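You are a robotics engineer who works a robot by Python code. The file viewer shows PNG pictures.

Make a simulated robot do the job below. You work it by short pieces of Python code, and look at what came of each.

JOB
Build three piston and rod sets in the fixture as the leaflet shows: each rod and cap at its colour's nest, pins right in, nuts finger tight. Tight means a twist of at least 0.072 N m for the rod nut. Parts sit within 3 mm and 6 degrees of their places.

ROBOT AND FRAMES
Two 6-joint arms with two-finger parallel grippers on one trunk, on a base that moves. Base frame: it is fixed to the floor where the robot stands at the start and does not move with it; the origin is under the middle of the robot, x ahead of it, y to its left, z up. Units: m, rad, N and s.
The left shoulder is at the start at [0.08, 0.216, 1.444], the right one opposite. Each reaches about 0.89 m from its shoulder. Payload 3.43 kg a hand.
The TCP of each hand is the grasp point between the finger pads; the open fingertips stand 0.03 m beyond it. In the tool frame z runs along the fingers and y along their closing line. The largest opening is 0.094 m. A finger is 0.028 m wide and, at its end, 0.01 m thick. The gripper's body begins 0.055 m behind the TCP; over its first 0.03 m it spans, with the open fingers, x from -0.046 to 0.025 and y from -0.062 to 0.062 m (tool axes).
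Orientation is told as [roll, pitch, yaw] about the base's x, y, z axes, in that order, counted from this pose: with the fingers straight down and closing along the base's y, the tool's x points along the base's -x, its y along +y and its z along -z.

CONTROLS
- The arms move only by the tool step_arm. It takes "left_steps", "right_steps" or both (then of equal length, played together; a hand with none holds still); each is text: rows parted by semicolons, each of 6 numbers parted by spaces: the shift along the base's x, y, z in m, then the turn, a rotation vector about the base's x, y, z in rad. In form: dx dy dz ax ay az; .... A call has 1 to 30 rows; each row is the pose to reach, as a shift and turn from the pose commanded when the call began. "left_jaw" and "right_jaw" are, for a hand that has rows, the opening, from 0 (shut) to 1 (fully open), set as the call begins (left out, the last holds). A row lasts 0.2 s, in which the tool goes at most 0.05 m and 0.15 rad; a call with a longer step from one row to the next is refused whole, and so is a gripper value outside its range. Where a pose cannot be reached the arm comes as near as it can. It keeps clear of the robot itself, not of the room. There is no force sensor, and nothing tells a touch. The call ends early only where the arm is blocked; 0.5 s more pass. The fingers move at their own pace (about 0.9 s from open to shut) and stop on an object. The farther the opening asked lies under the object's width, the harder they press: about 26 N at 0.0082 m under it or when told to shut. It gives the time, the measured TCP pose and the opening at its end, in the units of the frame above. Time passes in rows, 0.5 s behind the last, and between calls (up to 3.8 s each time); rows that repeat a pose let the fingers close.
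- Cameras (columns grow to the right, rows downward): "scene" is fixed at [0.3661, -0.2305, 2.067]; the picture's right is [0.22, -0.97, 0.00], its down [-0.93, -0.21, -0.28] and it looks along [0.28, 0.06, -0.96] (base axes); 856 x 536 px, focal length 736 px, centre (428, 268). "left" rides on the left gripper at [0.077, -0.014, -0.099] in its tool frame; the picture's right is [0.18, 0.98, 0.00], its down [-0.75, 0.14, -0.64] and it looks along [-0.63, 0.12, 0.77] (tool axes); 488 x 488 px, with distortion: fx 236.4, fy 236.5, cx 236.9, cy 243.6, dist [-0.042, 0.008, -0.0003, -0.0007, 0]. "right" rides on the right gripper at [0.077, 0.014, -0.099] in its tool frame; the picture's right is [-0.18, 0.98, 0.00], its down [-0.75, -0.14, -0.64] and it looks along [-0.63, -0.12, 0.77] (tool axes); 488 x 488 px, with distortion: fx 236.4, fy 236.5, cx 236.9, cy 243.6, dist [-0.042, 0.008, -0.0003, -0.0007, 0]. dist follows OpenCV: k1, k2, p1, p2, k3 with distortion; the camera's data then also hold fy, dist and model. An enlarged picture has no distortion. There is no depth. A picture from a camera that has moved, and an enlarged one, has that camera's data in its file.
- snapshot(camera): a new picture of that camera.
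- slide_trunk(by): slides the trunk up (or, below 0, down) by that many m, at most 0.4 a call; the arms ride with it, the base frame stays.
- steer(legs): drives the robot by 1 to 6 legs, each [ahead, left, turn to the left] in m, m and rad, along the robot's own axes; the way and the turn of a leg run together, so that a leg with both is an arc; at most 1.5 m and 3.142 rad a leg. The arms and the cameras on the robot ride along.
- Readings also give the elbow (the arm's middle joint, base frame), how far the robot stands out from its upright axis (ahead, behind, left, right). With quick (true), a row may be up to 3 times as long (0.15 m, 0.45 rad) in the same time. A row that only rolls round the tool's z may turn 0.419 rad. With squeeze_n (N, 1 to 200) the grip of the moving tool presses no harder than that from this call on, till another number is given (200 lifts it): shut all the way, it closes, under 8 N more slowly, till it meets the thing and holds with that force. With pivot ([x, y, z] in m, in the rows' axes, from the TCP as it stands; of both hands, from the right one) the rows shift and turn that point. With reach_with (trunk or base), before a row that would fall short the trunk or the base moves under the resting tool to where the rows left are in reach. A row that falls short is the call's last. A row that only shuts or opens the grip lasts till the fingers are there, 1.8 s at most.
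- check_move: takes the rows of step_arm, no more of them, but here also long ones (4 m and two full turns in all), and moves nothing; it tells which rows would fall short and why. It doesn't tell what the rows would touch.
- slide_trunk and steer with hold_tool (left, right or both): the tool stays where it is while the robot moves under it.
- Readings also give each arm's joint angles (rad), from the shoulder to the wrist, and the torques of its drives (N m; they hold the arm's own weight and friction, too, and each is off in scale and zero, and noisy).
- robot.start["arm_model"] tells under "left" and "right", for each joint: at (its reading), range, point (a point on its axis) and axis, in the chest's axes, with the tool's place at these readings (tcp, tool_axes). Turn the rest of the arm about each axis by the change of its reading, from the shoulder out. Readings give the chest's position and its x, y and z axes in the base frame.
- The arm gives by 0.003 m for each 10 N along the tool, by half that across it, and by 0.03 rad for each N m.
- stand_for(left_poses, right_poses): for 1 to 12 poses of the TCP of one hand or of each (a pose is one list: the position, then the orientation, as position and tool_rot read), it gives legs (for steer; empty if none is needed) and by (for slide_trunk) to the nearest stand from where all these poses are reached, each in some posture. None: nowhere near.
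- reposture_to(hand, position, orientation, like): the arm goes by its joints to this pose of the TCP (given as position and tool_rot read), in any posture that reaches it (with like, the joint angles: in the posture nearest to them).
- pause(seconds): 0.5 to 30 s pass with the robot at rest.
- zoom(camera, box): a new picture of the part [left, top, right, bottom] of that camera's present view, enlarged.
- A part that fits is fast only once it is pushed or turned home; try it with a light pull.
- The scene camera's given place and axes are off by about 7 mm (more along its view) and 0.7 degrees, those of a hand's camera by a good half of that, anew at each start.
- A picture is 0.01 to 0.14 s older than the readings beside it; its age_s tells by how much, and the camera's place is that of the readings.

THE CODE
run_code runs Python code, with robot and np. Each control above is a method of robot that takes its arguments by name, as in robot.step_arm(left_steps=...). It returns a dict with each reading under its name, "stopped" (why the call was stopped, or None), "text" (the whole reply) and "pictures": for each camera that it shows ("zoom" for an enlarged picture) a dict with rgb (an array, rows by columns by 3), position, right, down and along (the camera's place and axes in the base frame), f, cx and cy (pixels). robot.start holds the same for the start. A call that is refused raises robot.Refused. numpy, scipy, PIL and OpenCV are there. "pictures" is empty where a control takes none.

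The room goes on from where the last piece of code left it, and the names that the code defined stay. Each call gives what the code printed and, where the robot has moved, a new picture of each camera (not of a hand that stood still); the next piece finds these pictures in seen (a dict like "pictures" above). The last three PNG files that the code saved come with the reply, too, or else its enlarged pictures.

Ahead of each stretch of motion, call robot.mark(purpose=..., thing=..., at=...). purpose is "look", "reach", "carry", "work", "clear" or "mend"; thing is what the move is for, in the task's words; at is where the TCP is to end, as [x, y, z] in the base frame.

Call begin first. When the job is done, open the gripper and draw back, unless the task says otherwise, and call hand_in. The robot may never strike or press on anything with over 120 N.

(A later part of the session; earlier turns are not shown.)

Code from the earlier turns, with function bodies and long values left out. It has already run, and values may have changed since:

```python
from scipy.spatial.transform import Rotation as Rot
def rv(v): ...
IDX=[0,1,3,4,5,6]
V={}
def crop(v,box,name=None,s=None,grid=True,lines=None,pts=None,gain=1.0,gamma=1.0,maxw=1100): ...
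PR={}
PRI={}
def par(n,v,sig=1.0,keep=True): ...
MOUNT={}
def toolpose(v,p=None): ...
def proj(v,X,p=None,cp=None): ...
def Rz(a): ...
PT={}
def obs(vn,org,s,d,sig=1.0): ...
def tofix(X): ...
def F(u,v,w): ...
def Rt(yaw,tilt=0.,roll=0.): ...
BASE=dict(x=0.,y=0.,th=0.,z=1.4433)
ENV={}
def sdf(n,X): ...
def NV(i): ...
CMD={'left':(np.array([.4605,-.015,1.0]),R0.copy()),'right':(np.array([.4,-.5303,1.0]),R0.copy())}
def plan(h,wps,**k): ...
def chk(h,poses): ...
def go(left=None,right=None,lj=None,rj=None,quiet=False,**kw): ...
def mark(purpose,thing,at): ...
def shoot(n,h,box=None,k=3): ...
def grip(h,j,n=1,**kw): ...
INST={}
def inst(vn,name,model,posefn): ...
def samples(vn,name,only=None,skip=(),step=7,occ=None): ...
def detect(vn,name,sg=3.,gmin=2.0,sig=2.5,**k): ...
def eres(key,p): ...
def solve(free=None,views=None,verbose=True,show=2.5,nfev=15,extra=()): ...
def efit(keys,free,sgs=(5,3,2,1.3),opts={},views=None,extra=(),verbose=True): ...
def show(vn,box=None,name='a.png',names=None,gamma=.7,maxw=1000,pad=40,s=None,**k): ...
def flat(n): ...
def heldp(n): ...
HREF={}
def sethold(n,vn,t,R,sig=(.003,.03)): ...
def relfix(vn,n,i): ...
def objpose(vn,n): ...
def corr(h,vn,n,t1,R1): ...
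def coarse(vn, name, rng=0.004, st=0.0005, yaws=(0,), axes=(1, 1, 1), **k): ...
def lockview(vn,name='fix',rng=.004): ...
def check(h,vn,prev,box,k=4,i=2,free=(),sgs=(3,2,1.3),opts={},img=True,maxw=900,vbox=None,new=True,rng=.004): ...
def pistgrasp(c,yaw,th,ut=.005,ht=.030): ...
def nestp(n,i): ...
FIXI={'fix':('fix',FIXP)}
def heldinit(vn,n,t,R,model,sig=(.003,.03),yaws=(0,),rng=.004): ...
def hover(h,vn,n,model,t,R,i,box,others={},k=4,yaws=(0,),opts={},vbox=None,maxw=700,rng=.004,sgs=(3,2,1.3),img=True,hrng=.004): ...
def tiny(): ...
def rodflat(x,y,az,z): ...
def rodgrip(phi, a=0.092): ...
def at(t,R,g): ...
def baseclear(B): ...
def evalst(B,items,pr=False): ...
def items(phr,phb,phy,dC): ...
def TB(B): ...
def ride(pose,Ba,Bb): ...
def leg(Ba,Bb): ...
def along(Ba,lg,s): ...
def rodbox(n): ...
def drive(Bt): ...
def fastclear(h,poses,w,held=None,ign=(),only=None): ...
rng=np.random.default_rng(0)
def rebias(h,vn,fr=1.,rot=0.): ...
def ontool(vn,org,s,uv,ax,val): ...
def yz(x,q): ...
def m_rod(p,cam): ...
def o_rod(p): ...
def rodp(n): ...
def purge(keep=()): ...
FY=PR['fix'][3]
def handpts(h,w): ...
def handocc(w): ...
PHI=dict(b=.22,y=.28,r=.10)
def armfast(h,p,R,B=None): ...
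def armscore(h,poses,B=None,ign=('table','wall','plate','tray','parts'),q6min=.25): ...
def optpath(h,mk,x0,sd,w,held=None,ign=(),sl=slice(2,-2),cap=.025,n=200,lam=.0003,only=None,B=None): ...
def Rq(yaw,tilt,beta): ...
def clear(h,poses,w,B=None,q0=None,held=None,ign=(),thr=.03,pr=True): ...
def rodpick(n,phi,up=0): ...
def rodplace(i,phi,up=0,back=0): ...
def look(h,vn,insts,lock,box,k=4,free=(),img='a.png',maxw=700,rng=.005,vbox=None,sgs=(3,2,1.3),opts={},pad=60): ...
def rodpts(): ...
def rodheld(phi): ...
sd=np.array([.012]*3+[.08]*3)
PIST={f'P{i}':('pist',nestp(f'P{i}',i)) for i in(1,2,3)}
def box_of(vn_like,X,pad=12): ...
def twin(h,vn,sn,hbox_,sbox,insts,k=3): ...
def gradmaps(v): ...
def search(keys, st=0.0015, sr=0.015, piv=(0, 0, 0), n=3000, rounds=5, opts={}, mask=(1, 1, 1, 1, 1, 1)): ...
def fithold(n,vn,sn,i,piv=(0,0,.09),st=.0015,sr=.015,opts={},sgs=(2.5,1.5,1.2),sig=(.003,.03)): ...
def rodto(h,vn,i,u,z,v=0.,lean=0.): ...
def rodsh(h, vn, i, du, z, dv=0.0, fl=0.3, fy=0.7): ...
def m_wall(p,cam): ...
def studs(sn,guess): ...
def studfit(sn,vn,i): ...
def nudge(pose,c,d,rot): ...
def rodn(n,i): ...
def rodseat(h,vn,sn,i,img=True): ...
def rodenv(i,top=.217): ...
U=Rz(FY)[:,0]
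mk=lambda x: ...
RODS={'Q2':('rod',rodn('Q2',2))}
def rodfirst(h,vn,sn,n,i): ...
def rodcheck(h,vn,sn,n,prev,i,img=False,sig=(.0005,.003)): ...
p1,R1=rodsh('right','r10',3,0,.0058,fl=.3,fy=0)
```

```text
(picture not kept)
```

```python
p1,R1=rodsh('right','r11',3,0,-.0003,dv=-.0001,fl=0,fy=0)
mark('carry','yellow rod',p1); go(right=plan('right',[(p1,R1,.02)],smooth=.3))
a,b,sh=rodcheck('right','r12','s14','hy5','hy',3)
if sh[2]<.0016:
    mark('clear','yellow rod',p1); grip('right',.36); rodseat('right','r13','s15',3)
```

```text
right t 78.2 stop None pos [0.6148, -0.1092, 1.002] err mm [ 1.5 -2.7 -0.4] rot mrad [-2. -5. -1.] w 0.0214 chest [0.1991, -0.0906, 1.4435]
r12 camera-derived tcp err [ 0.7 -1.1 -0.8] [-2.4 -5.7 -1. ]
s14 pts rms 1.37 [('stLhy5', [-0.5, -0.0])]; ('r12', 'fix') 402 med 0.4; ('r12', 'P2') 96 med 0.56; ('r12', 'P3') 513 med 0.34; ('r12', 'Q2') 119 med 1.65; ('r12', 'held') 128 med 0.82; 
true tcp err [ 0.6 -2.4 -0.8] [-0.9 -6.4 -2.6] slip [ 0.3  0.1  0.1 -1.1  0.   1.9]
held vs nest [ 0.38  0.93 30.07] [ 0.17 -0.23 -0.11]
shoulder vs pocket [-0.13  0.54  0.18]
right t 79.2 stop None pos [0.613, -0.1096, 1.0009] err mm [-0.3 -3.1 -1.5] rot mrad [-2. -5. -1.] w 0.034 chest [0.1988, -0.0905, 1.4434]
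r13 camera-derived tcp err [ 0.7 -2.9 -3.3] [-2.1 -5.  -1.3]
('r13', 'fix') 412 med 0.4; ('r13', 'P2') 95 med 0.35; ('r13', 'P3') 521 med 0.42; ('r13', 'Q3') 218 med 0.46; ('s15', 'Q3') 275 med 0.59; 
Q3 [-0.3   0.57  0.11  0.49  4.12 -2.15] piston [ 0.46 -0.74 -0.3  -0.26 -0.18 -0.32]
b.png origin 2066 1518 scale 1.6032
at 79 s; pictures: scene, right, t.png, b.png
```

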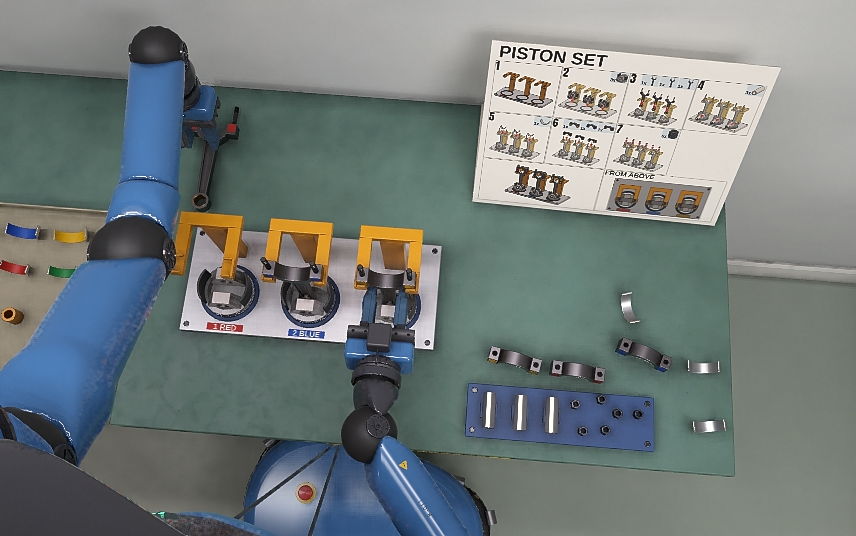

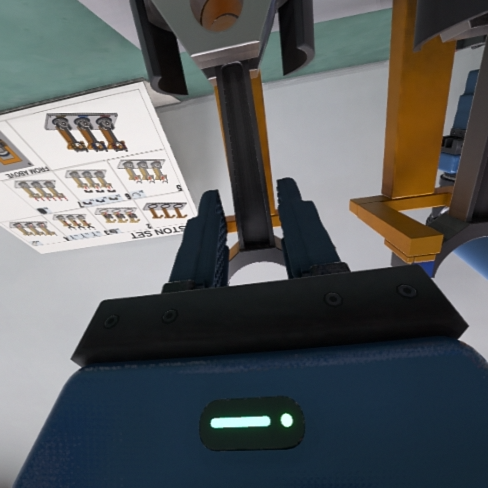

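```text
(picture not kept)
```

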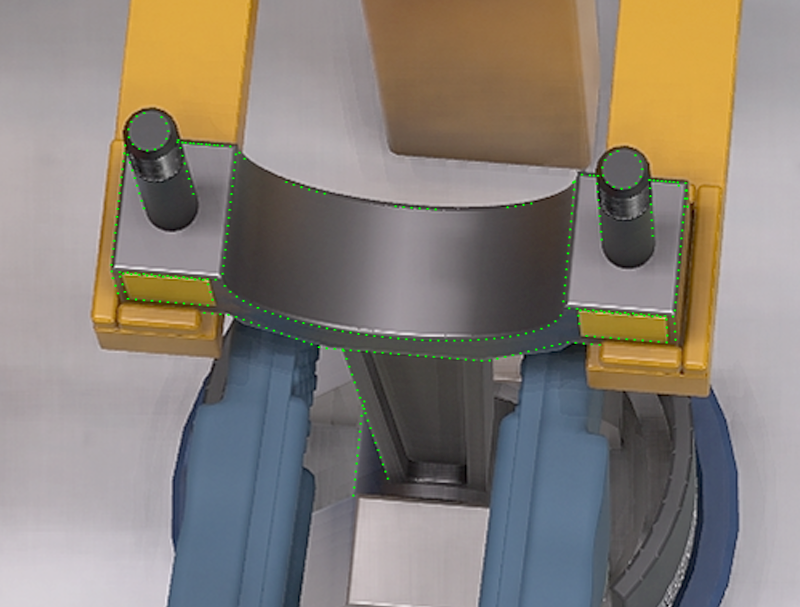

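```python
RODS['Q3']=('rod',rodn('Q3',3)); rodenv(3)
S2=dict(x=0.,y=.07,th=0.,z=1.4433); lg=leg(BASE,S2); print(lg,[round(float(baseclear(along(BASE,lg,s))),3) for s in np.linspace(0,1,7)])
for a in [rodplace(1,PHI['r']),rodplace(1,PHI['r'],.04,.045)]: clear('left',[a],.021,S2,q0=[-.4,-.1,0,1.7,-1,-.6,1],thr=0)
rebias('left','l21',1.,.5); rebias('right','r13',1.,0)
pr_,Rr=rodpick('r',PHI['r'])
Rpost=(np.array([.445,-.305,.975]),Rt(FY,np.radians(45))); Rpre=ride(Rpost,S2,BASE); print(Rpre[0])
p1,R1=CMD['right']
paR=plan('right',[(p1-.05*U,R1,.12),(np.array([.56,-.25,1.0]),Rt(.1,1.05)),Rpre]); clear('right',paR,.034,thr=.035); chk('right',paR); print(len(paR))
for s in(.3,.6,1.): B=along(BASE,lg,s); clear('right',[ride(Rpre,BASE,B)],.034,B,thr=.05)
tiny()
```

```text
[-0.2043208772645906, 0.15006182741646037, 0.0998] [0.034, 0.038, 0.044, 0.056, 0.088, 0.12, 0.153]
left ik err 0.0 q end [-0.49 -0.04  1.53 -1.52 -0.63  1.58] max dq  lim margin [1.38 1.11 1.04 1.34 1.38 1.42]
   
left ik err 0.0 q end [-0.58 -0.15  1.77 -1.37 -0.74  1.4 ] max dq  lim margin [1.29 1.   0.8  1.49 1.27 1.61]
   
[ 0.6019 -0.5075  0.975 ]
right ik err 0.0 q end [ 0.68 -0.19  2.    0.58 -1.27 -0.84] max dq 0.47 lim margin [0.86 0.53 0.33 1.71 0.74 1.74]
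   finger-Q3s 5@0, finger-Q3a 5@0, finger-armR3 12@0, finger-armL3 12@0
right hand would fall short: row 11, 12, 13, 14, 15 (row 11: the arm would meet the robot's body; short by 0.034 m and 0.035 rad; another posture of the arm reaches the last pose; with reach_with the robot looks for a place from which the rows are in reach)
15
right ik err 0.0 q end [ 0.68 -0.19  2.    0.58 -1.27 -0.84] max dq  lim margin [1.19 0.96 0.57 2.29 0.74 2.16]
   
right ik err 0.0 q end [ 0.68 -0.19  2.    0.58 -1.27 -0.84] max dq  lim margin [1.19 0.96 0.57 2.29 0.74 2.16]
   
right ik err 0.0 q end [ 0.68 -0.19  2.    0.58 -1.27 -0.84] max dq  lim margin [1.19 0.96 0.57 2.29 0.74 2.16]
at 79 s; pictures: scene, t.png
```

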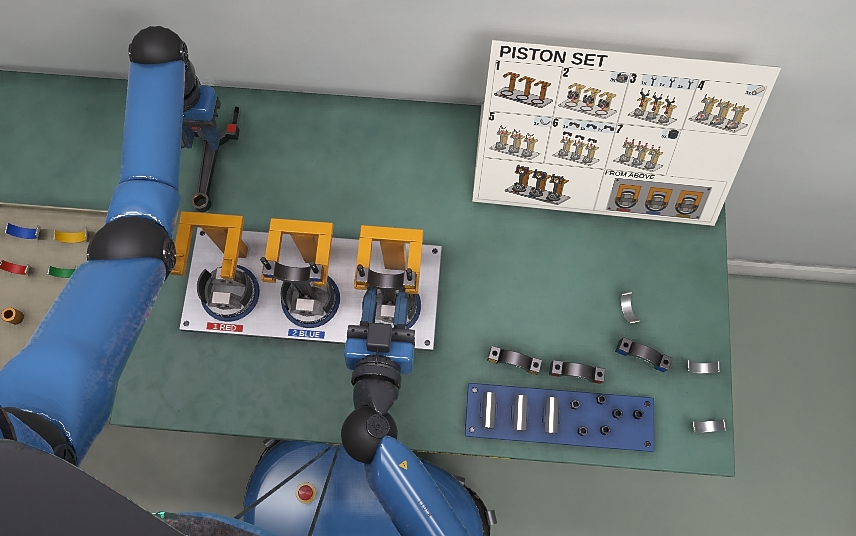

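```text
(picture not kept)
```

```python
def armscore(h,poses,B=None,ign=('table','wall','plate','tray','parts'),q6min=.55):
    A=[armfast(h,p,R,B) for p,R in poses]; B_=B or BASE; s=1 if h=='left' else -1
    X=np.vstack([np.vstack([np.linspace(a['W']-.215*a['fd'],a['W'],10),np.linspace(a['E'],a['W']-.215*a['fd'],4)]) for a in A]); r=np.tile(np.r_[[.036]*10,np.linspace(.052,.04,4)],len(A))
    c=min((sdf(n,X)-r).min() for n in ENV if n not in ign); m=9
    for a in A:
        e=(a['E']-[B_['x'],B_['y'],0])@Rz(B_['th']); body=max(s*e[1]-.21,e[0]-.16)*5+.1
        m=min(m,2.007-a['q6'],2.565-a['q4'],a['q2']+1.15,a['q6']-q6min+.12,a['reach']*20+.05,body)
    return c,m
S2=dict(x=-.05,y=.08,th=0.,z=1.4433); lg=leg(BASE,S2); print(lg,[round(float(baseclear(along(BASE,lg,s))),3) for s in np.linspace(0,1,7)])
for a in [rodplace(1,PHI['r']),rodplace(1,PHI['r'],.04,.045)]: clear('left',[a],.021,S2,q0=[-.4,-.1,0,1.7,-1,-.6,1],thr=0)
Rpost=(np.array([.46,-.30,.975]),Rt(FY,np.radians(45))); Rpre=ride(Rpost,S2,BASE); print(Rpre[0])
paR=optpath('right',lambda x:plan('right',[(p1-.05*U,R1,.12),(x[:3],Rq(*x[3:6])),(x[6:9],Rq(*x[9:12])),Rpre]),[.58,-.23,1.0,.1,1.0,0,.66,-.36,.99,.05,.8,0],np.tile(sd,2),.034,ign=('table',),sl=slice(3,None),n=200)
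clear('right',paR,.034,thr=.035); chk('right',paR)
for s in(.3,.6,1.): B=along(BASE,lg,s); clear('right',[ride(Rpre,BASE,B)],.034,B,thr=.05,pr=s==.3)
tiny()
```

```text
[-0.25477837020723443, 0.15755852600498912, 0.0998] [0.034, 0.039, 0.054, 0.08, 0.12, 0.16, 0.201]
left ik err 0.0 q end [-0.45  0.1   1.37 -1.55 -0.59  1.61] max dq  lim margin [1.41 1.25 1.2  1.31 1.42 1.39]
   
left ik err 0.0 q end [-0.53 -0.02  1.63 -1.36 -0.68  1.38] max dq  lim margin [1.34 1.13 0.93 1.5  1.33 1.62]
   
[ 0.6661 -0.5189  0.975 ]
clr 0.025 margin 0.11 [0.614, -0.23, 0.99, 0.129, 0.944, 0.051, 0.648, -0.355, 0.981, 0.202, 0.759, -0.208] 15
right ik err 0.0 q end [ 0.57 -0.04  1.85  0.52 -1.21 -0.75] max dq 0.42 lim margin [0.87 0.68 0.41 1.71 0.64 1.76]
   finger-Q3s 5@0, finger-Q3a 5@0, finger-armR3 12@0, finger-armL3 12@0
every row is in reach
right ik err 0.0 q end [ 0.57 -0.04  1.85  0.52 -1.21 -0.75] max dq  lim margin [1.29 1.12 0.72 2.34 0.79 2.25]
at 79 s; pictures: scene, t.png
```

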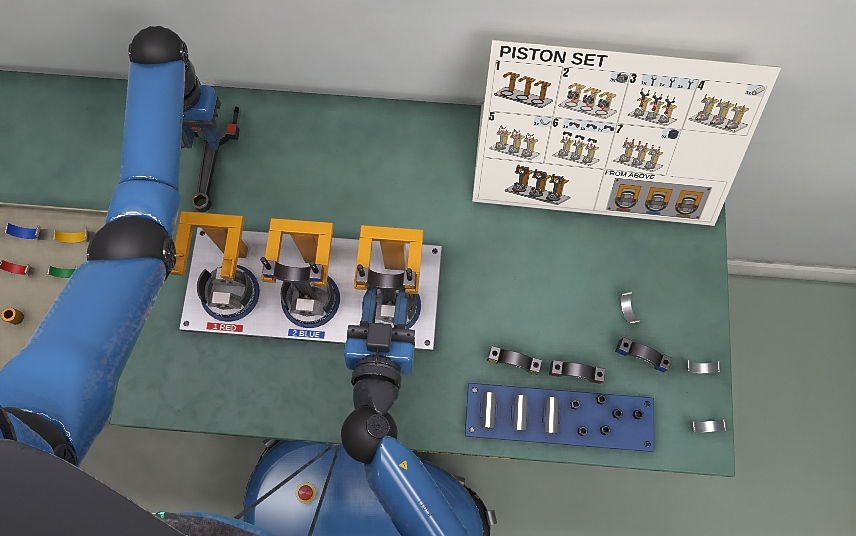

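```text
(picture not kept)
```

```python
shoot('l22','left',[160,100,320,280],4); INST['l22']=dict(INST['l21']); b=lockview('l22','Rr',.005); print(b); purge()
if np.linalg.norm(b[1])<.005 and b[0]>1.7:
    paL=plan('left',[(pr_+[0,0,.0105],Rr,.1),(pr_+[0,0,.0005],Rr,.04)],smooth=.4); paL=[CMD['left']]*(len(paR)-len(paL))+paL
    mark('reach','red rod',pr_); go(left=paL,right=paR,lj=.45); grip('left',0)
    for k in['rodr','rodBr']: del ENV[k]
    held=rodheld(PHI['r']); p1,R1=CMD['left']; Lpre=(np.array([.80,.25,1.09]),Rt(.05,.55))
    paL=plan('left',[(p1+[0,0,.06],R1,.12),(np.array([.83,.265,1.02]),Rt(.1,.15)),Lpre]); clear('left',paL,.021,held=held,thr=.04); chk('left',paL)
    for s in(.25,.5,.75,1.): B=along(BASE,lg,s); clear('left',[ride(Lpre,BASE,B)],.021,B,held=held,thr=.05)
tiny()
```

```text
l22 camera-derived tcp err [ 2.8  1.5 -0.7] [ 3.4 -1.4 -2.1]
(np.float64(2.058790328323396), array([ 0.0025,  0.002 , -0.0005]), 0)
left t 82.7 stop None pos [0.8353, 0.2734, 0.8945] err mm [ 0.8  3.  -1.2] rot mrad [ 3.  0. -1.] w 0.0427 chest [0.1987, -0.0905, 1.4434]
right t 82.7 stop None pos [0.6658, -0.5179, 0.9751] err mm [-0.3  1.   0.1] rot mrad [-4. -1.  2.] w 0.034 chest [0.1987, -0.0905, 1.4434]
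left t 83.6 stop None pos [0.8356, 0.2737, 0.8947] err mm [ 1.1  3.3 -1. ] rot mrad [ 3.  0. -1.] w 0.0218 chest [0.1988, -0.0906, 1.4441]
left ik err 0.0 q end [ 0.41  0.29  1.92  0.14 -1.67 -0.21] max dq 0.22 lim margin [1.45 1.41 0.58 2.73 0.23 2.79]
   held-table 6@0, finger-table 9@0, held-plate 32@0
every row is in reach
left ik err 0.0 q end [ 0.41  0.29  1.92  0.14 -1.67 -0.21] max dq  lim margin [1.45 1.44 0.65 2.73 0.34 2.79]
   
left ik err 0.0 q end [ 0.41  0.29  1.92  0.14 -1.67 -0.21] max dq  lim margin [1.45 1.44 0.65 2.73 0.34 2.79]
   
left ik err 0.0 q end [ 0.41  0.29  1.92  0.14 -1.67 -0.21] max dq  lim margin [1.45 1.44 0.65 2.73 0.34 2.79]
   
left ik err 0.0 q end [ 0.41  0.29  1.92  0.14 -1.67 -0.21] max dq  lim margin [1.45 1.44 0.65 2.73 0.34 2.79]
at 84 s; pictures: scene, right, left, t.png
```

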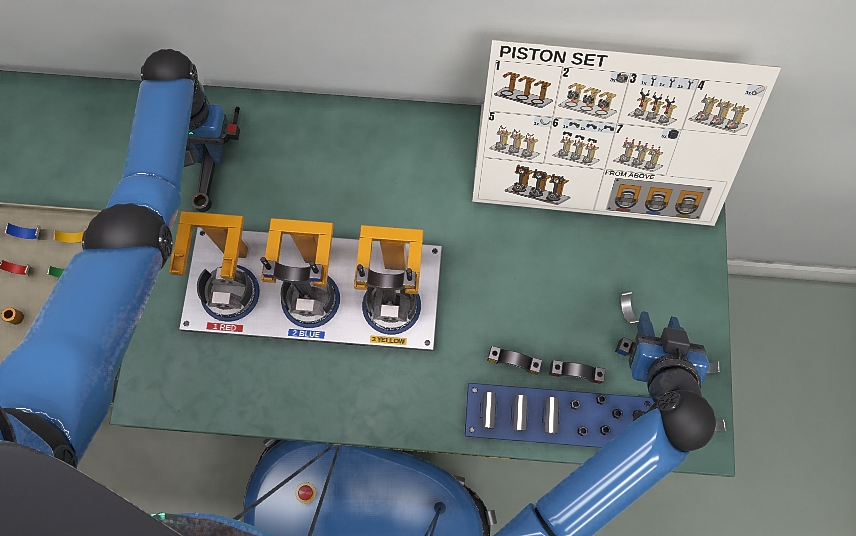

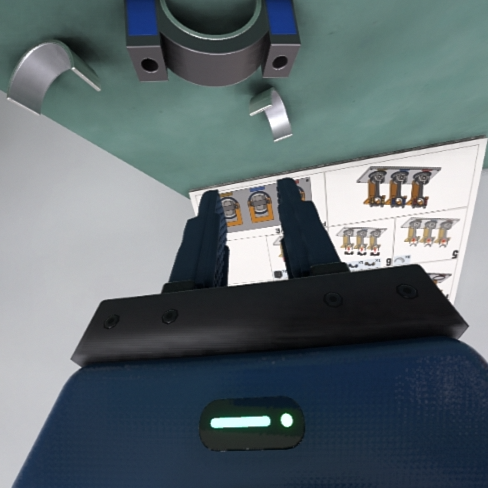

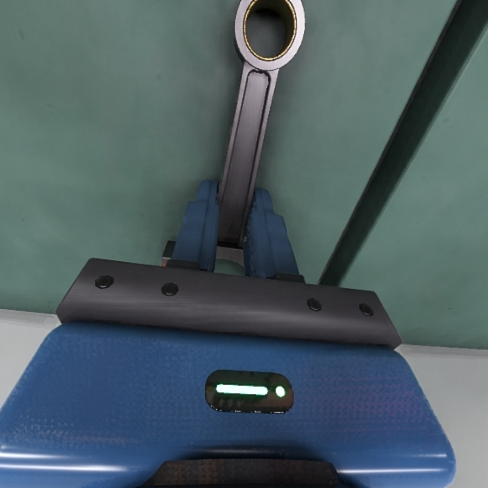

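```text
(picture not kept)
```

```python
shoot('r14','right',[0,0,330,160],4)
mark('carry','red rod',Lpre[0]); go(left=paL)
mark('carry','red rod',ride(Lpre,BASE,S2)[0]); r=drive(S2)
held=rodheld(PHI['r']); pf,Rf=rodplace(1,PHI['r'],.041,.045); print(CMD['left'][0])
paL=optpath('left',lambda x:plan('left',[(x[:3],Rq(*x[3:6])),(pf,Rf,.15)]),[.52,.24,1.06,.15,1.25,0],sd,.021,held,ign=('table',),sl=slice(0,-3),n=150)
qs=clear('left',paL,.021,held=held,thr=.035); chk('left',paL); print(np.array(qs)[::2][:,IDX].round(2)); tiny()
```

```text
r14 camera-derived tcp err [-1.   2.5  1.2] [-5.6 -1.7  1.1]
left t 86.2 stop None pos [0.8032, 0.2534, 1.0867] err mm [ 3.2  3.4 -3.3] rot mrad [-2.  5. -5.] w 0.0218 chest [0.1993, -0.0917, 1.4435]
None {'x': -0.0467, 'y': 0.08, 'th': -0.003, 'z': 1.4433} [-0.0424, 0.0786, 1.4431] 88.7
left t 88.7 stop None pos [0.5252, 0.4787, 1.0875] err mm [ 4.1  2.  -2.5] rot mrad [ 2. -1. -7.] w 0.0218 chest [-0.0424, 0.0786, 1.4431]
right t 88.7 stop None pos [0.4625, -0.302, 0.9748] err mm [ 0.3 -0.5 -0.2] rot mrad [-3.  1. -3.] w 0.034 chest [-0.0424, 0.0786, 1.4431]
[0.5211 0.4767 1.09  ]
clr 0.025 margin 0.13 [0.52, 0.241, 1.058, 0.117, 1.243, 0.073] 12
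left ik err 0.0 q end [-0.53 -0.03  1.65 -1.36 -0.69  1.38] max dq 0.29 lim margin [1.34 1.   0.49 1.5  0.37 1.62]
   held-n1 8@11, held-armL1 24@9, finger-armL1 25@10, finger-armR1 26@11, held-armR1 30@11
every row is in reach
[[ 0.4   0.26  1.94  0.14 -1.64 -0.2 ]
 [ 0.28  0.1   2.05  0.1  -1.39 -0.11]
 [ 0.06 -0.07  2.08 -0.07 -1.    0.08]
 [-0.19 -0.15  1.98 -0.5  -0.66  0.52]
 [-0.4  -0.11  1.81 -1.04 -0.61  1.06]
 [-0.51 -0.04  1.67 -1.32 -0.68  1.34]]
at 89 s; pictures: scene, right, left, t.png
```

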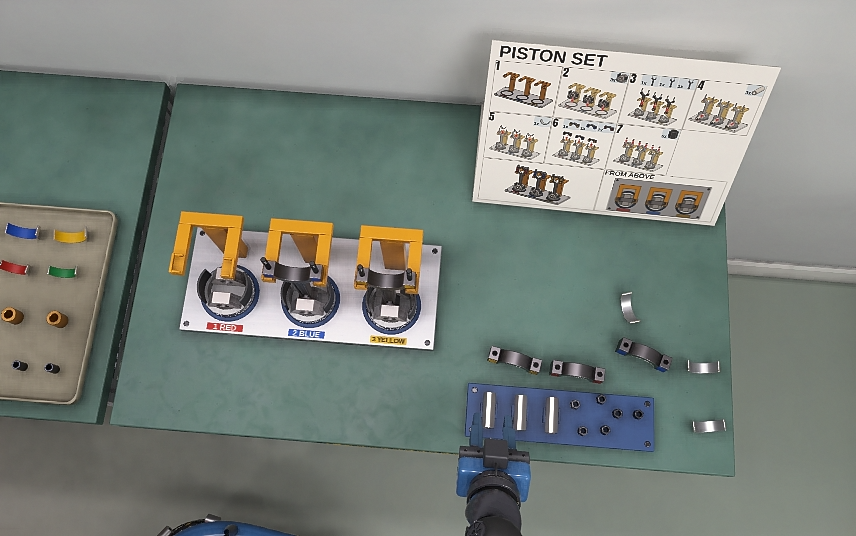

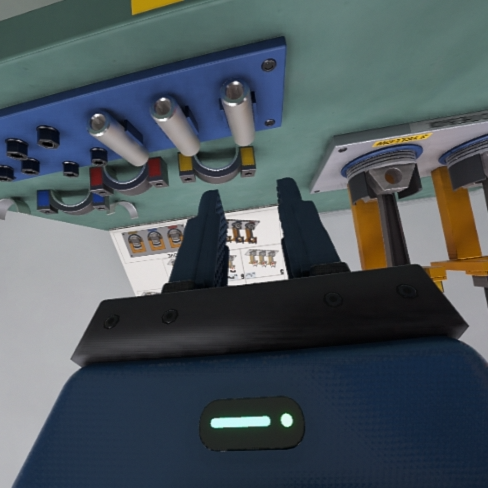

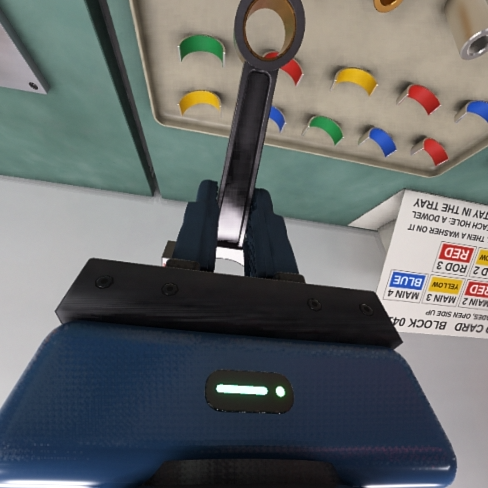

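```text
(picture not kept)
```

```python
BASE.update(x=-.045,y=.0793)
CMD['left']=(CMD['left'][0]+[.003,.001,-.002],CMD['left'][1])
paL=plan('left',[(np.array([.52,.241,1.058]),Rq(.117,1.243,.073)),(pf,Rf,.15)])
mark('carry','red rod',pf); go(left=paL)
rodfirst('left','l23','s16','hr',1)
```

```text
left t 91.5 stop None pos [0.5296, 0.1524, 1.0359] err mm [-2.6  2.1 -0.5] rot mrad [ 3.  2. -3.] w 0.0217 chest [-0.0442, 0.08, 1.4437]
l23 camera-derived tcp err [-1.9  0.2 -0.4] [ 4.4  1.9 -5.6]
(np.float64(2.3101105061427303), array([-0.    , -0.0005, -0.    ]), 0)
('l23', 'fix') 407 med 0.36; ('l23', 'P1') 24 med 0.6; ('l23', 'Q2') 353 med 0.85; ('l23', 'held') 339 med 0.7; ('s16', 'held') 344 med 0.83; 
score 2.19 true tcp err [-2.4  0.5 -0.4] [ 2.   3.6 -1.7]
held vs nest [-46.11   1.79  70.67] [ 0.44 -0.15 -0.73] sd [0.06 0.05 0.22 1.78 1.87 0.8 ]
s16 stud shift px [[2.0, 2.0], [1.2, -0.5]] tops [[-46.59, 33.7, 257.13], [-46.91, -33.73, 256.62]]
a.png origin 500 0 scale 0.8372
b.png origin 849 1611 scale 1.341
at 91 s; pictures: scene, left, a.png, b.png
```

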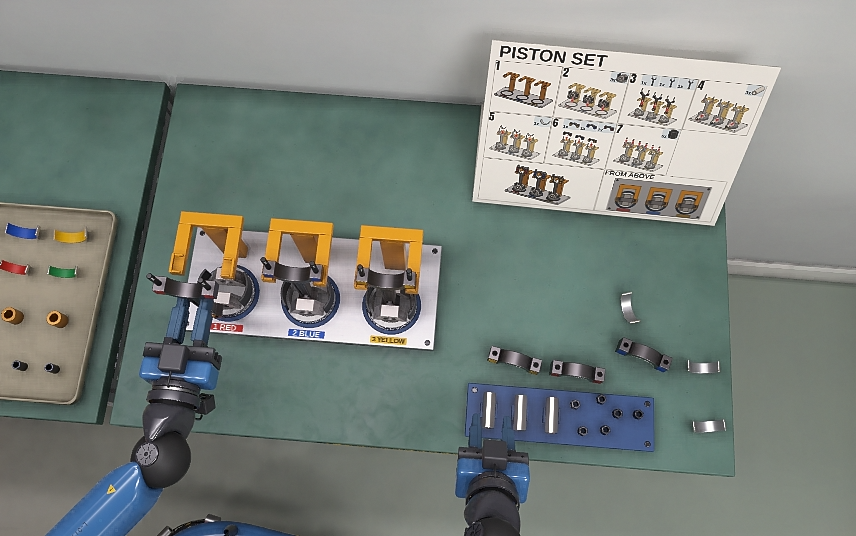

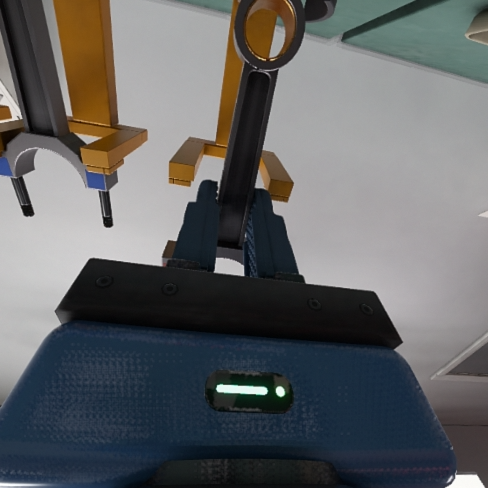

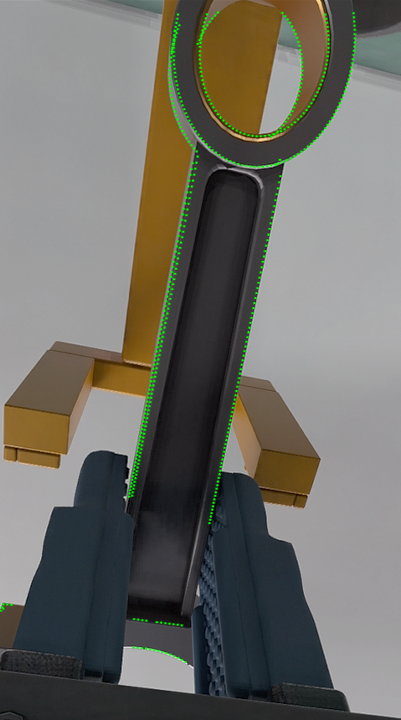

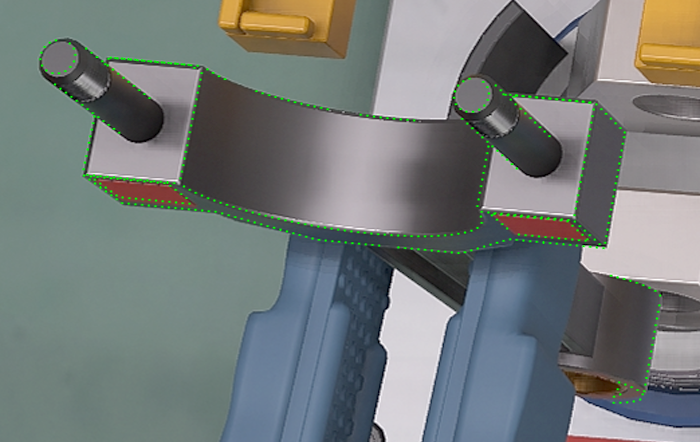

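```python
def addstuds(n,vn,sn):
    t,R=objpose(vn,'held'); G=np.array([[0,s*PR['rst'][0],PR['rst'][2]] for s in(1,-1)]); Us=studs(sn,proj(sn,G@R.T+t))
    for s,g,u in zip('LR',G,Us):
        PT[f'st{s}{n}']=lambda p,g=g,n=n,sn=sn:(lambda tr:tr[0]+tr[1]@g)(heldp(n)(p,V[sn])); obs(sn,(0,0),1,{f'st{s}{n}':u},.2)
    solve([n,'v_'+vn],[vn,sn],verbose=False)
addstuds('hr','l23','s16'); a,b=relfix('l23','held',1); print(a*1000,np.degrees(b))
p1,R1=rodto('left','l23',1,.0002,.064,v=.0002)
mark('carry','red rod',p1); go(left=plan('left',[(p1+[0,0,.003]-.008*U,R1,.08),(p1,R1,.03)],smooth=.4))
a,b,sh=rodcheck('left','l24','s17','hr2','hr',1,img=True)
```

```text
[-46.0177   1.7838  70.6254] [ 0.5101 -0.2187 -0.316 ]
left t 93.5 stop None pos [0.5773, 0.1592, 1.0294] err mm [-1.1  3.2 -0.5] rot mrad [ 3.  0. -9.] w 0.0217 chest [-0.044, 0.08, 1.4437]
l24 camera-derived tcp err [ 0.4  0.9 -0.6] [ 4.  -1.3 -8.8]
s17 pts rms 0.97 []; ('l24', 'fix') 471 med 0.48; ('l24', 'P1') 37 med 0.61; ('l24', 'Q2') 158 med 0.62; ('l24', 'held') 355 med 1.08; 
true tcp err [-1.7  1.  -1.2] [ 3.  -2.1 -9. ] slip [ 0.1 -0.2 -0.1 -1.6  1.3 -0.4]
held vs nest [ 1.47  0.26 63.32] [ 0.01 -0.24 -0.36]
shoulder vs pocket [ 0.93  0.25 33.43]
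b.png origin 882 1398 scale 1.275
at 93 s; pictures: scene, left, b.png
```

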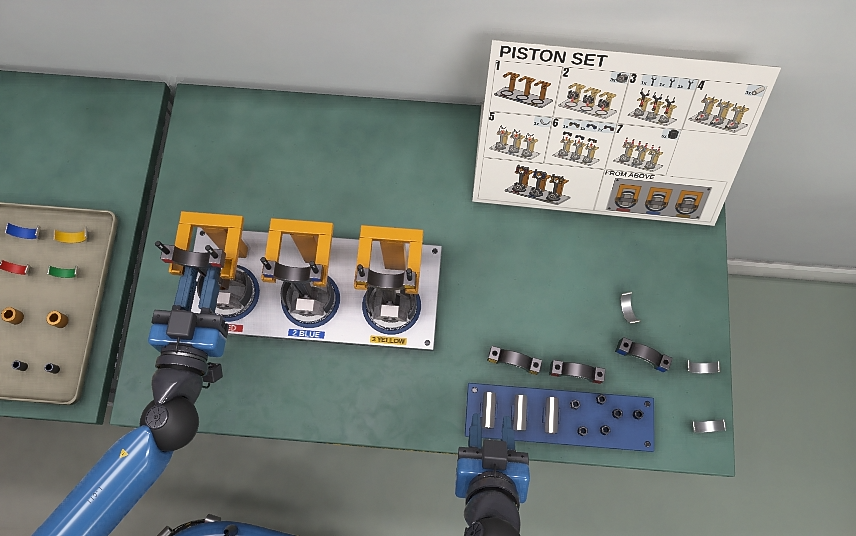

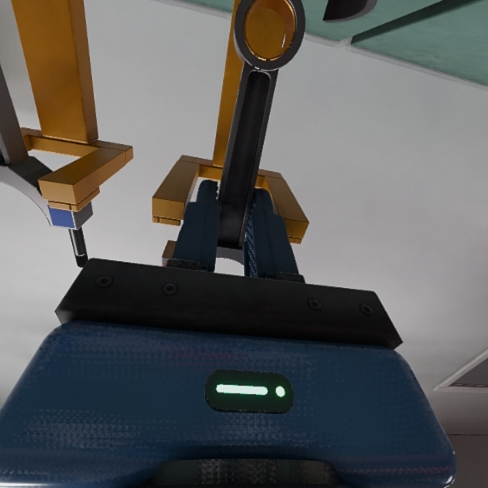

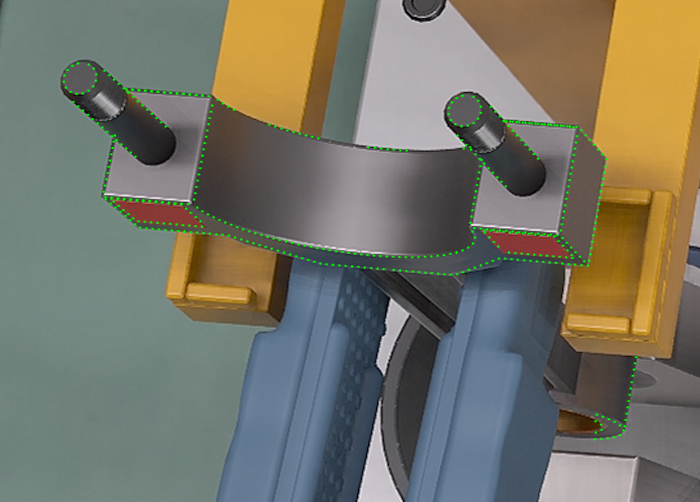

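```python
p1,R1=corr('left','l24','held',F(.0002,NV(1)+.0002,.054),Rz(FY-.003)@rv([0,-.001,0]))
mark('carry','red rod',p1); go(left=plan('left',[(p1+[0,0,.009],R1,.008),(p1,R1,.025)],smooth=.3))
a,b,sh=rodcheck('left','l25','s18','hr3','hr',1)
```

```text
left t 94.7 stop None pos [0.5759, 0.1563, 1.0197] err mm [-1.6  0.5 -1. ] rot mrad [ 4. -1. -4.] w 0.0217 chest [-0.044, 0.0799, 1.4437]
l25 camera-derived tcp err [-1.4 -1.2 -0.1] [ 3.9  0.2 -4. ]
s18 pts rms 0.93 []; ('l25', 'fix') 448 med 0.48; ('l25', 'P1') 121 med 0.28; ('l25', 'Q2') 169 med 0.69; ('l25', 'held') 362 med 1.06; 
true tcp err [-1.7 -0.9 -1.1] [ 2.5 -1.1 -3.2] slip [ 0.1 -0.1 -0.  -0.8  1.4 -0.6]
held vs nest [-0.06 -1.47 53.97] [-0.04  0.01  0.12]
shoulder vs pocket [-0.03 -1.39 24.08]
at 95 s; pictures: scene, left, t.png
```

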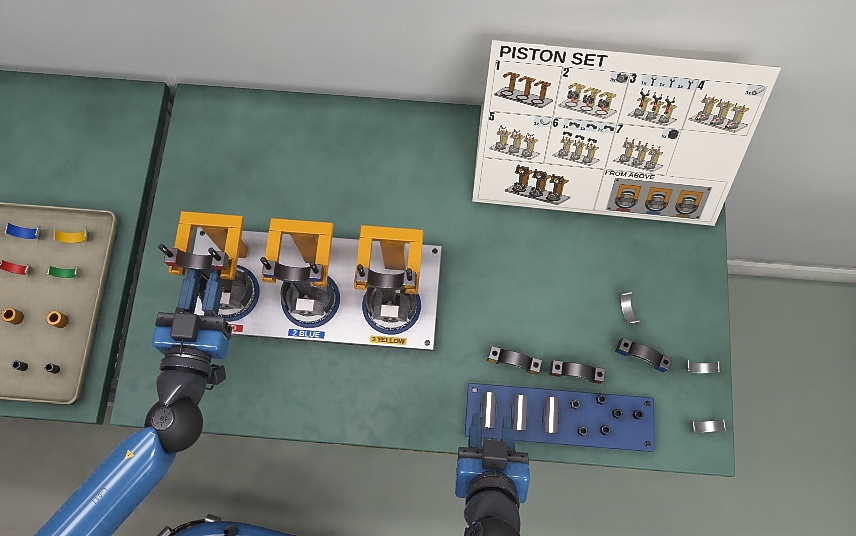

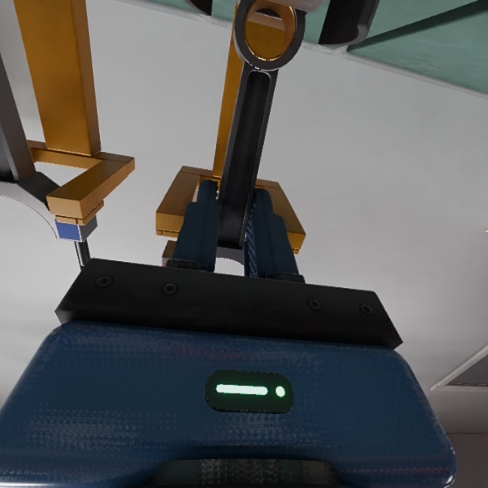

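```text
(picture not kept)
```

```python
p1,R1=rodsh('left','l25',1,0,.0058,dv=-.0002,fl=0,fy=0)
mark('carry','red rod',p1); go(left=plan('left',[(p1,R1,.03)],smooth=.3))
a,b,sh=rodcheck('left','l26','s19','hr4','hr',1)
```

```text
left t 96.0 stop None pos [0.5768, 0.1584, 1.0021] err mm [-0.6  1.4 -0.3] rot mrad [ 4.  0. -2.] w 0.0217 chest [-0.0441, 0.08, 1.4437]
l26 camera-derived tcp err [-1.   1.4  0.1] [ 4.  -1.3 -3.6]
s19 pts rms 0.97 []; ('l26', 'fix') 374 med 0.29; ('l26', 'P1') 426 med 0.55; ('l26', 'P2') 26 med 0.32; ('l26', 'Q2') 143 med 1.05; ('l26', 'held') 210 med 0.61; 
true tcp err [-2.  -0.3 -0.9] [ 3.5 -2.2 -2.9] slip [ 0.  -0.   0.1 -2.1  3.3 -1.1]
held vs nest [ 0.01  0.59 35.98] [-0.01  0.05  0.22]
shoulder vs pocket [0.12 0.6  6.09]
at 96 s; pictures: scene, left, t.png
```

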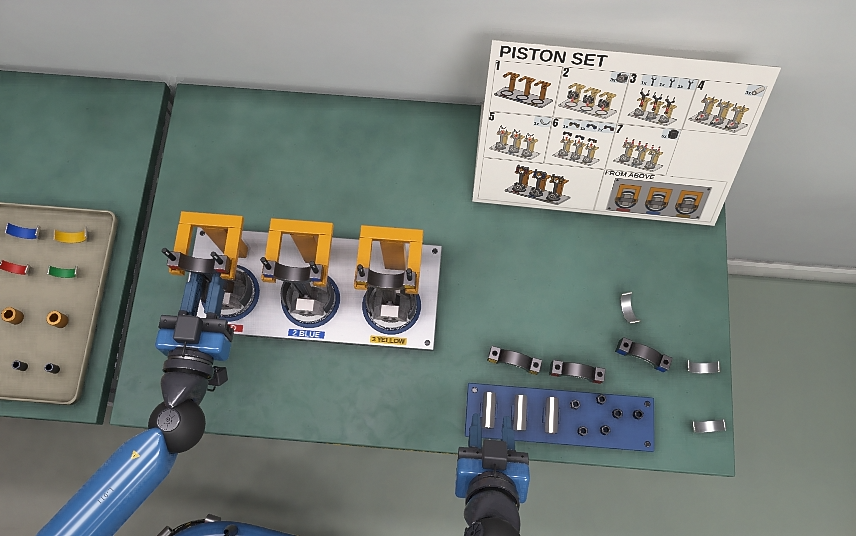

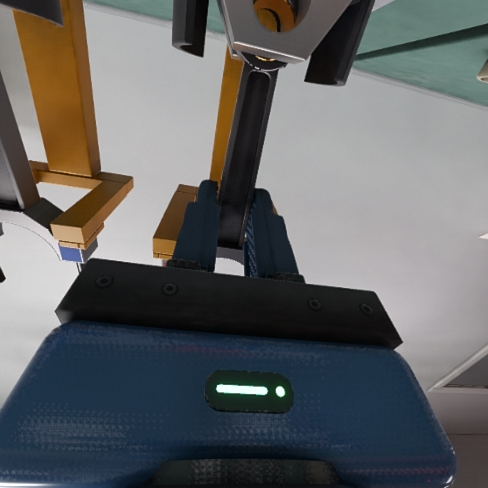

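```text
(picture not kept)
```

```python
p1,R1=rodsh('left','l26',1,0,-.0003,dv=.0002,fl=0,fy=0)
mark('carry','red rod',p1); go(left=plan('left',[(p1,R1,.02)],smooth=.3))
a,b,sh=rodcheck('left','l27','s20','hr5','hr',1)
if sh[2]<.0016:
    mark('clear','red rod',p1); grip('left',.36); rodseat('left','l28','s21',1)
```

```text
left t 97.0 stop None pos [0.5768, 0.1587, 0.9957] err mm [-0.5  2.1 -0.3] rot mrad [ 4.  1. -5.] w 0.0217 chest [-0.0441, 0.08, 1.4437]
l27 camera-derived tcp err [-0.7  0.3  1.8] [ 4.6  0.6 -3.3]
s20 pts rms 0.59 []; ('l27', 'fix') 358 med 0.35; ('l27', 'P1') 498 med 0.32; ('l27', 'P2') 47 med 0.27; ('l27', 'Q2') 102 med 0.37; ('l27', 'held') 167 med 0.62; 
true tcp err [-1.5 -0.3 -0.4] [ 3.6 -2.8 -4.1] slip [ 0.3  0.1 -0.1 -2.9  2.1 -0.4]
held vs nest [ 0.13  0.11 29.93] [ 0.04 -0.06  0.18]
shoulder vs pocket [0.01 0.02 0.04]
left t 98.2 stop None pos [0.5748, 0.1582, 0.9958] err mm [-2.5  1.6 -0.2] rot mrad [ 4.  1. -5.] w 0.0338 chest [-0.0446, 0.0799, 1.4437]
l28 camera-derived tcp err [-3.1 -0.1  0.2] [ 4.2 -0.9 -3.3]
('l28', 'fix') 341 med 0.42; ('l28', 'P1') 383 med 0.54; ('l28', 'P2') 48 med 0.73; ('l28', 'Q1') 262 med 0.73; ('s21', 'Q1') 287 med 0.53; 
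Q1 [-0.06  0.28  0.14 -1.35  9.39  1.8 ] piston [ 0.26  0.03  0.04 -3.87  8.42  9.55]
b.png origin 912 1426 scale 1.4011
at 98 s; pictures: scene, left, t.png, b.png
```

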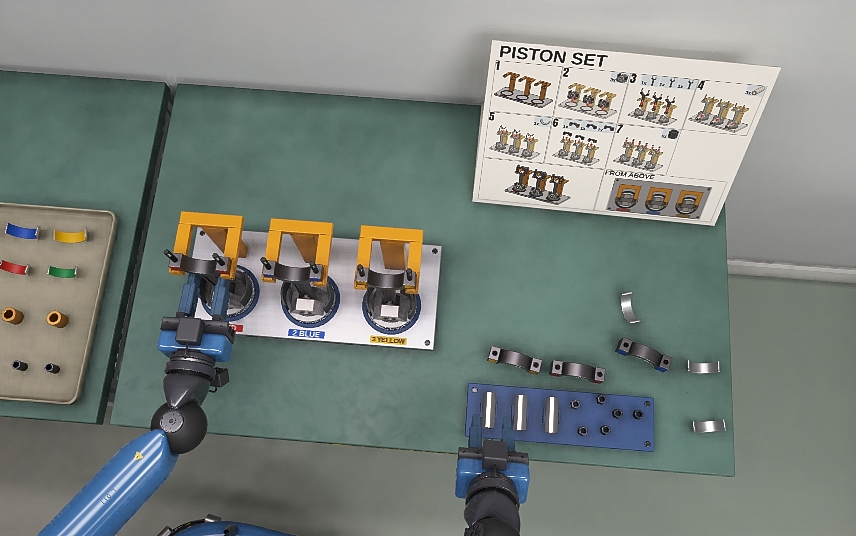

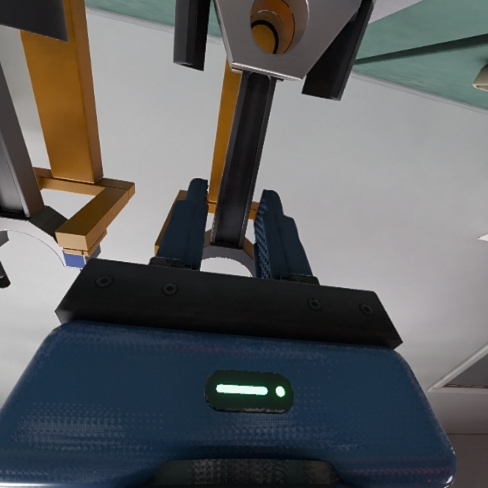

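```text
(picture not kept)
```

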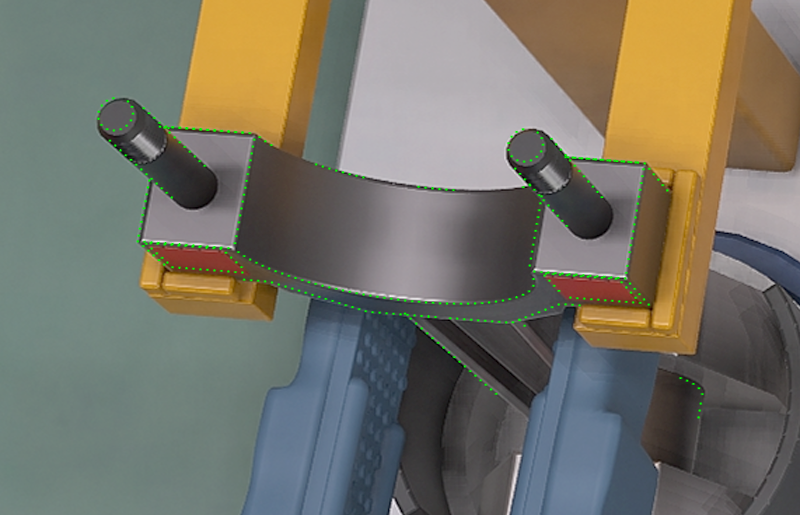

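```python
RODS['Q1']=('rod',rodn('Q1',1)); rodenv(1)
for i in(1,2,3):
    PRI[f'P{i}']=(np.array([0,0,-.0004,0,0,0]),np.array([.002,.002,.0001,.0005,.0005,.03])); PR[f'P{i}'][2:5]=[-.0004,0,0]
    PRI[f'Q{i}']=(np.zeros(6),np.array([.001,.001,.0003,.001,.002,.015])); PR[f'Q{i}'][2:5]=0
PR['P1'][5]=.004; PR['P1'][1]=.0003
S3=dict(x=.11,y=-.115,th=0.,z=1.4433)
def camat(h,p,R): c=PR['c_'+h]; tm,Rm=MOUNT[h]; return p+R@(tm+Rm@c[:3]),R@Rm@rv(c[3:])
def projh(h,p,R,X): o,Rc=camat(h,p,R); Y=(np.asarray(X)-o)@Rc; return Y[...,:2]/Y[...,2:]*236.4+[236.9,243.6],Y[...,2]
tops=np.array([F(0,NV(i)+s*.034,z) for i in(1,2,3) for s in(1,-1) for z in(.17,.225)]); best=(-9,np.array([.42,.34,1.10,-.5,1.45]))
for it in range(3000):
    x=best[1]+(rng.normal(size=5)*[.01,.01,.01,.04,.04] if it else 0); R=Rt(x[3],x[4]); u,d=projh('left',x[:3],R,tops); c,m=armscore('left',[(x[:3],R)],dict(S3,z=1.4433))
    vis=min(u[:,0].min()-25,470-u[:,0].max(),u[:,1].min()-25,160-u[:,1].max()); far=np.linalg.norm((x[:3]+.03*R[:,2]-F(0,NV(1)+.034,0))[:2])
    s=min(vis,0)*.002+min(m-.15,0)+min(far-.17,0)*5-.3*d.mean()+.0005*np.ptp(u[:,0])-.1*abs(x[4]-1.2)
    if s>best[0]: best=(s,x,m,far,u[1::2].round(0).tolist())
print(best); x=best[1]; Lpark=ride((x[:3],Rt(x[3],x[4])),S3,BASE); p1,R1=CMD['left']
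paL=optpath('left',lambda x:plan('left',[(p1-.05*U,R1,.12),(x[:3],Rq(*x[3:6])),Lpark]),[.47,.36,1.06,-.05,1.05,0],sd,.034,ign=('table',),sl=slice(3,None),n=200)
qs=clear('left',paL,.034,thr=.035); chk('left',paL)
shoot('r15','right',[0,40,488,240],4)
crop('r15',[250,200,1200,800],'a.png',s=1.3,gamma=.8);
```

```text
(np.float64(-0.02104103646800342), array([ 0.4363,  0.3137,  1.1701, -0.4103,  1.3463]), np.float64(0.15249555510149837), np.float64(0.17132608601157293), [[197.0, 99.0], [152.0, 91.0], [116.0, 85.0], [84.0, 80.0], [57.0, 75.0], [32.0, 71.0]])
clr 0.025 margin 0.11 [0.436, 0.383, 1.102, -0.323, 1.236, -0.571] 17
left ik err 0.0 q end [ 1.36 -0.07  2.2   1.48 -1.85 -1.05] max dq 0.51 lim margin [0.51 0.93 0.24 1.34 0.15 1.41]
   finger-Q1s 6@0, finger-Q1a 7@0, finger-armR1 14@0, finger-armL1 15@0
every row is in reach
r15 camera-derived tcp err [-3.   1.   1.1] [-5.7 -1.7 -1.1]
a.png origin 250 200 scale 1.3
at 98 s; pictures: scene, a.png
```

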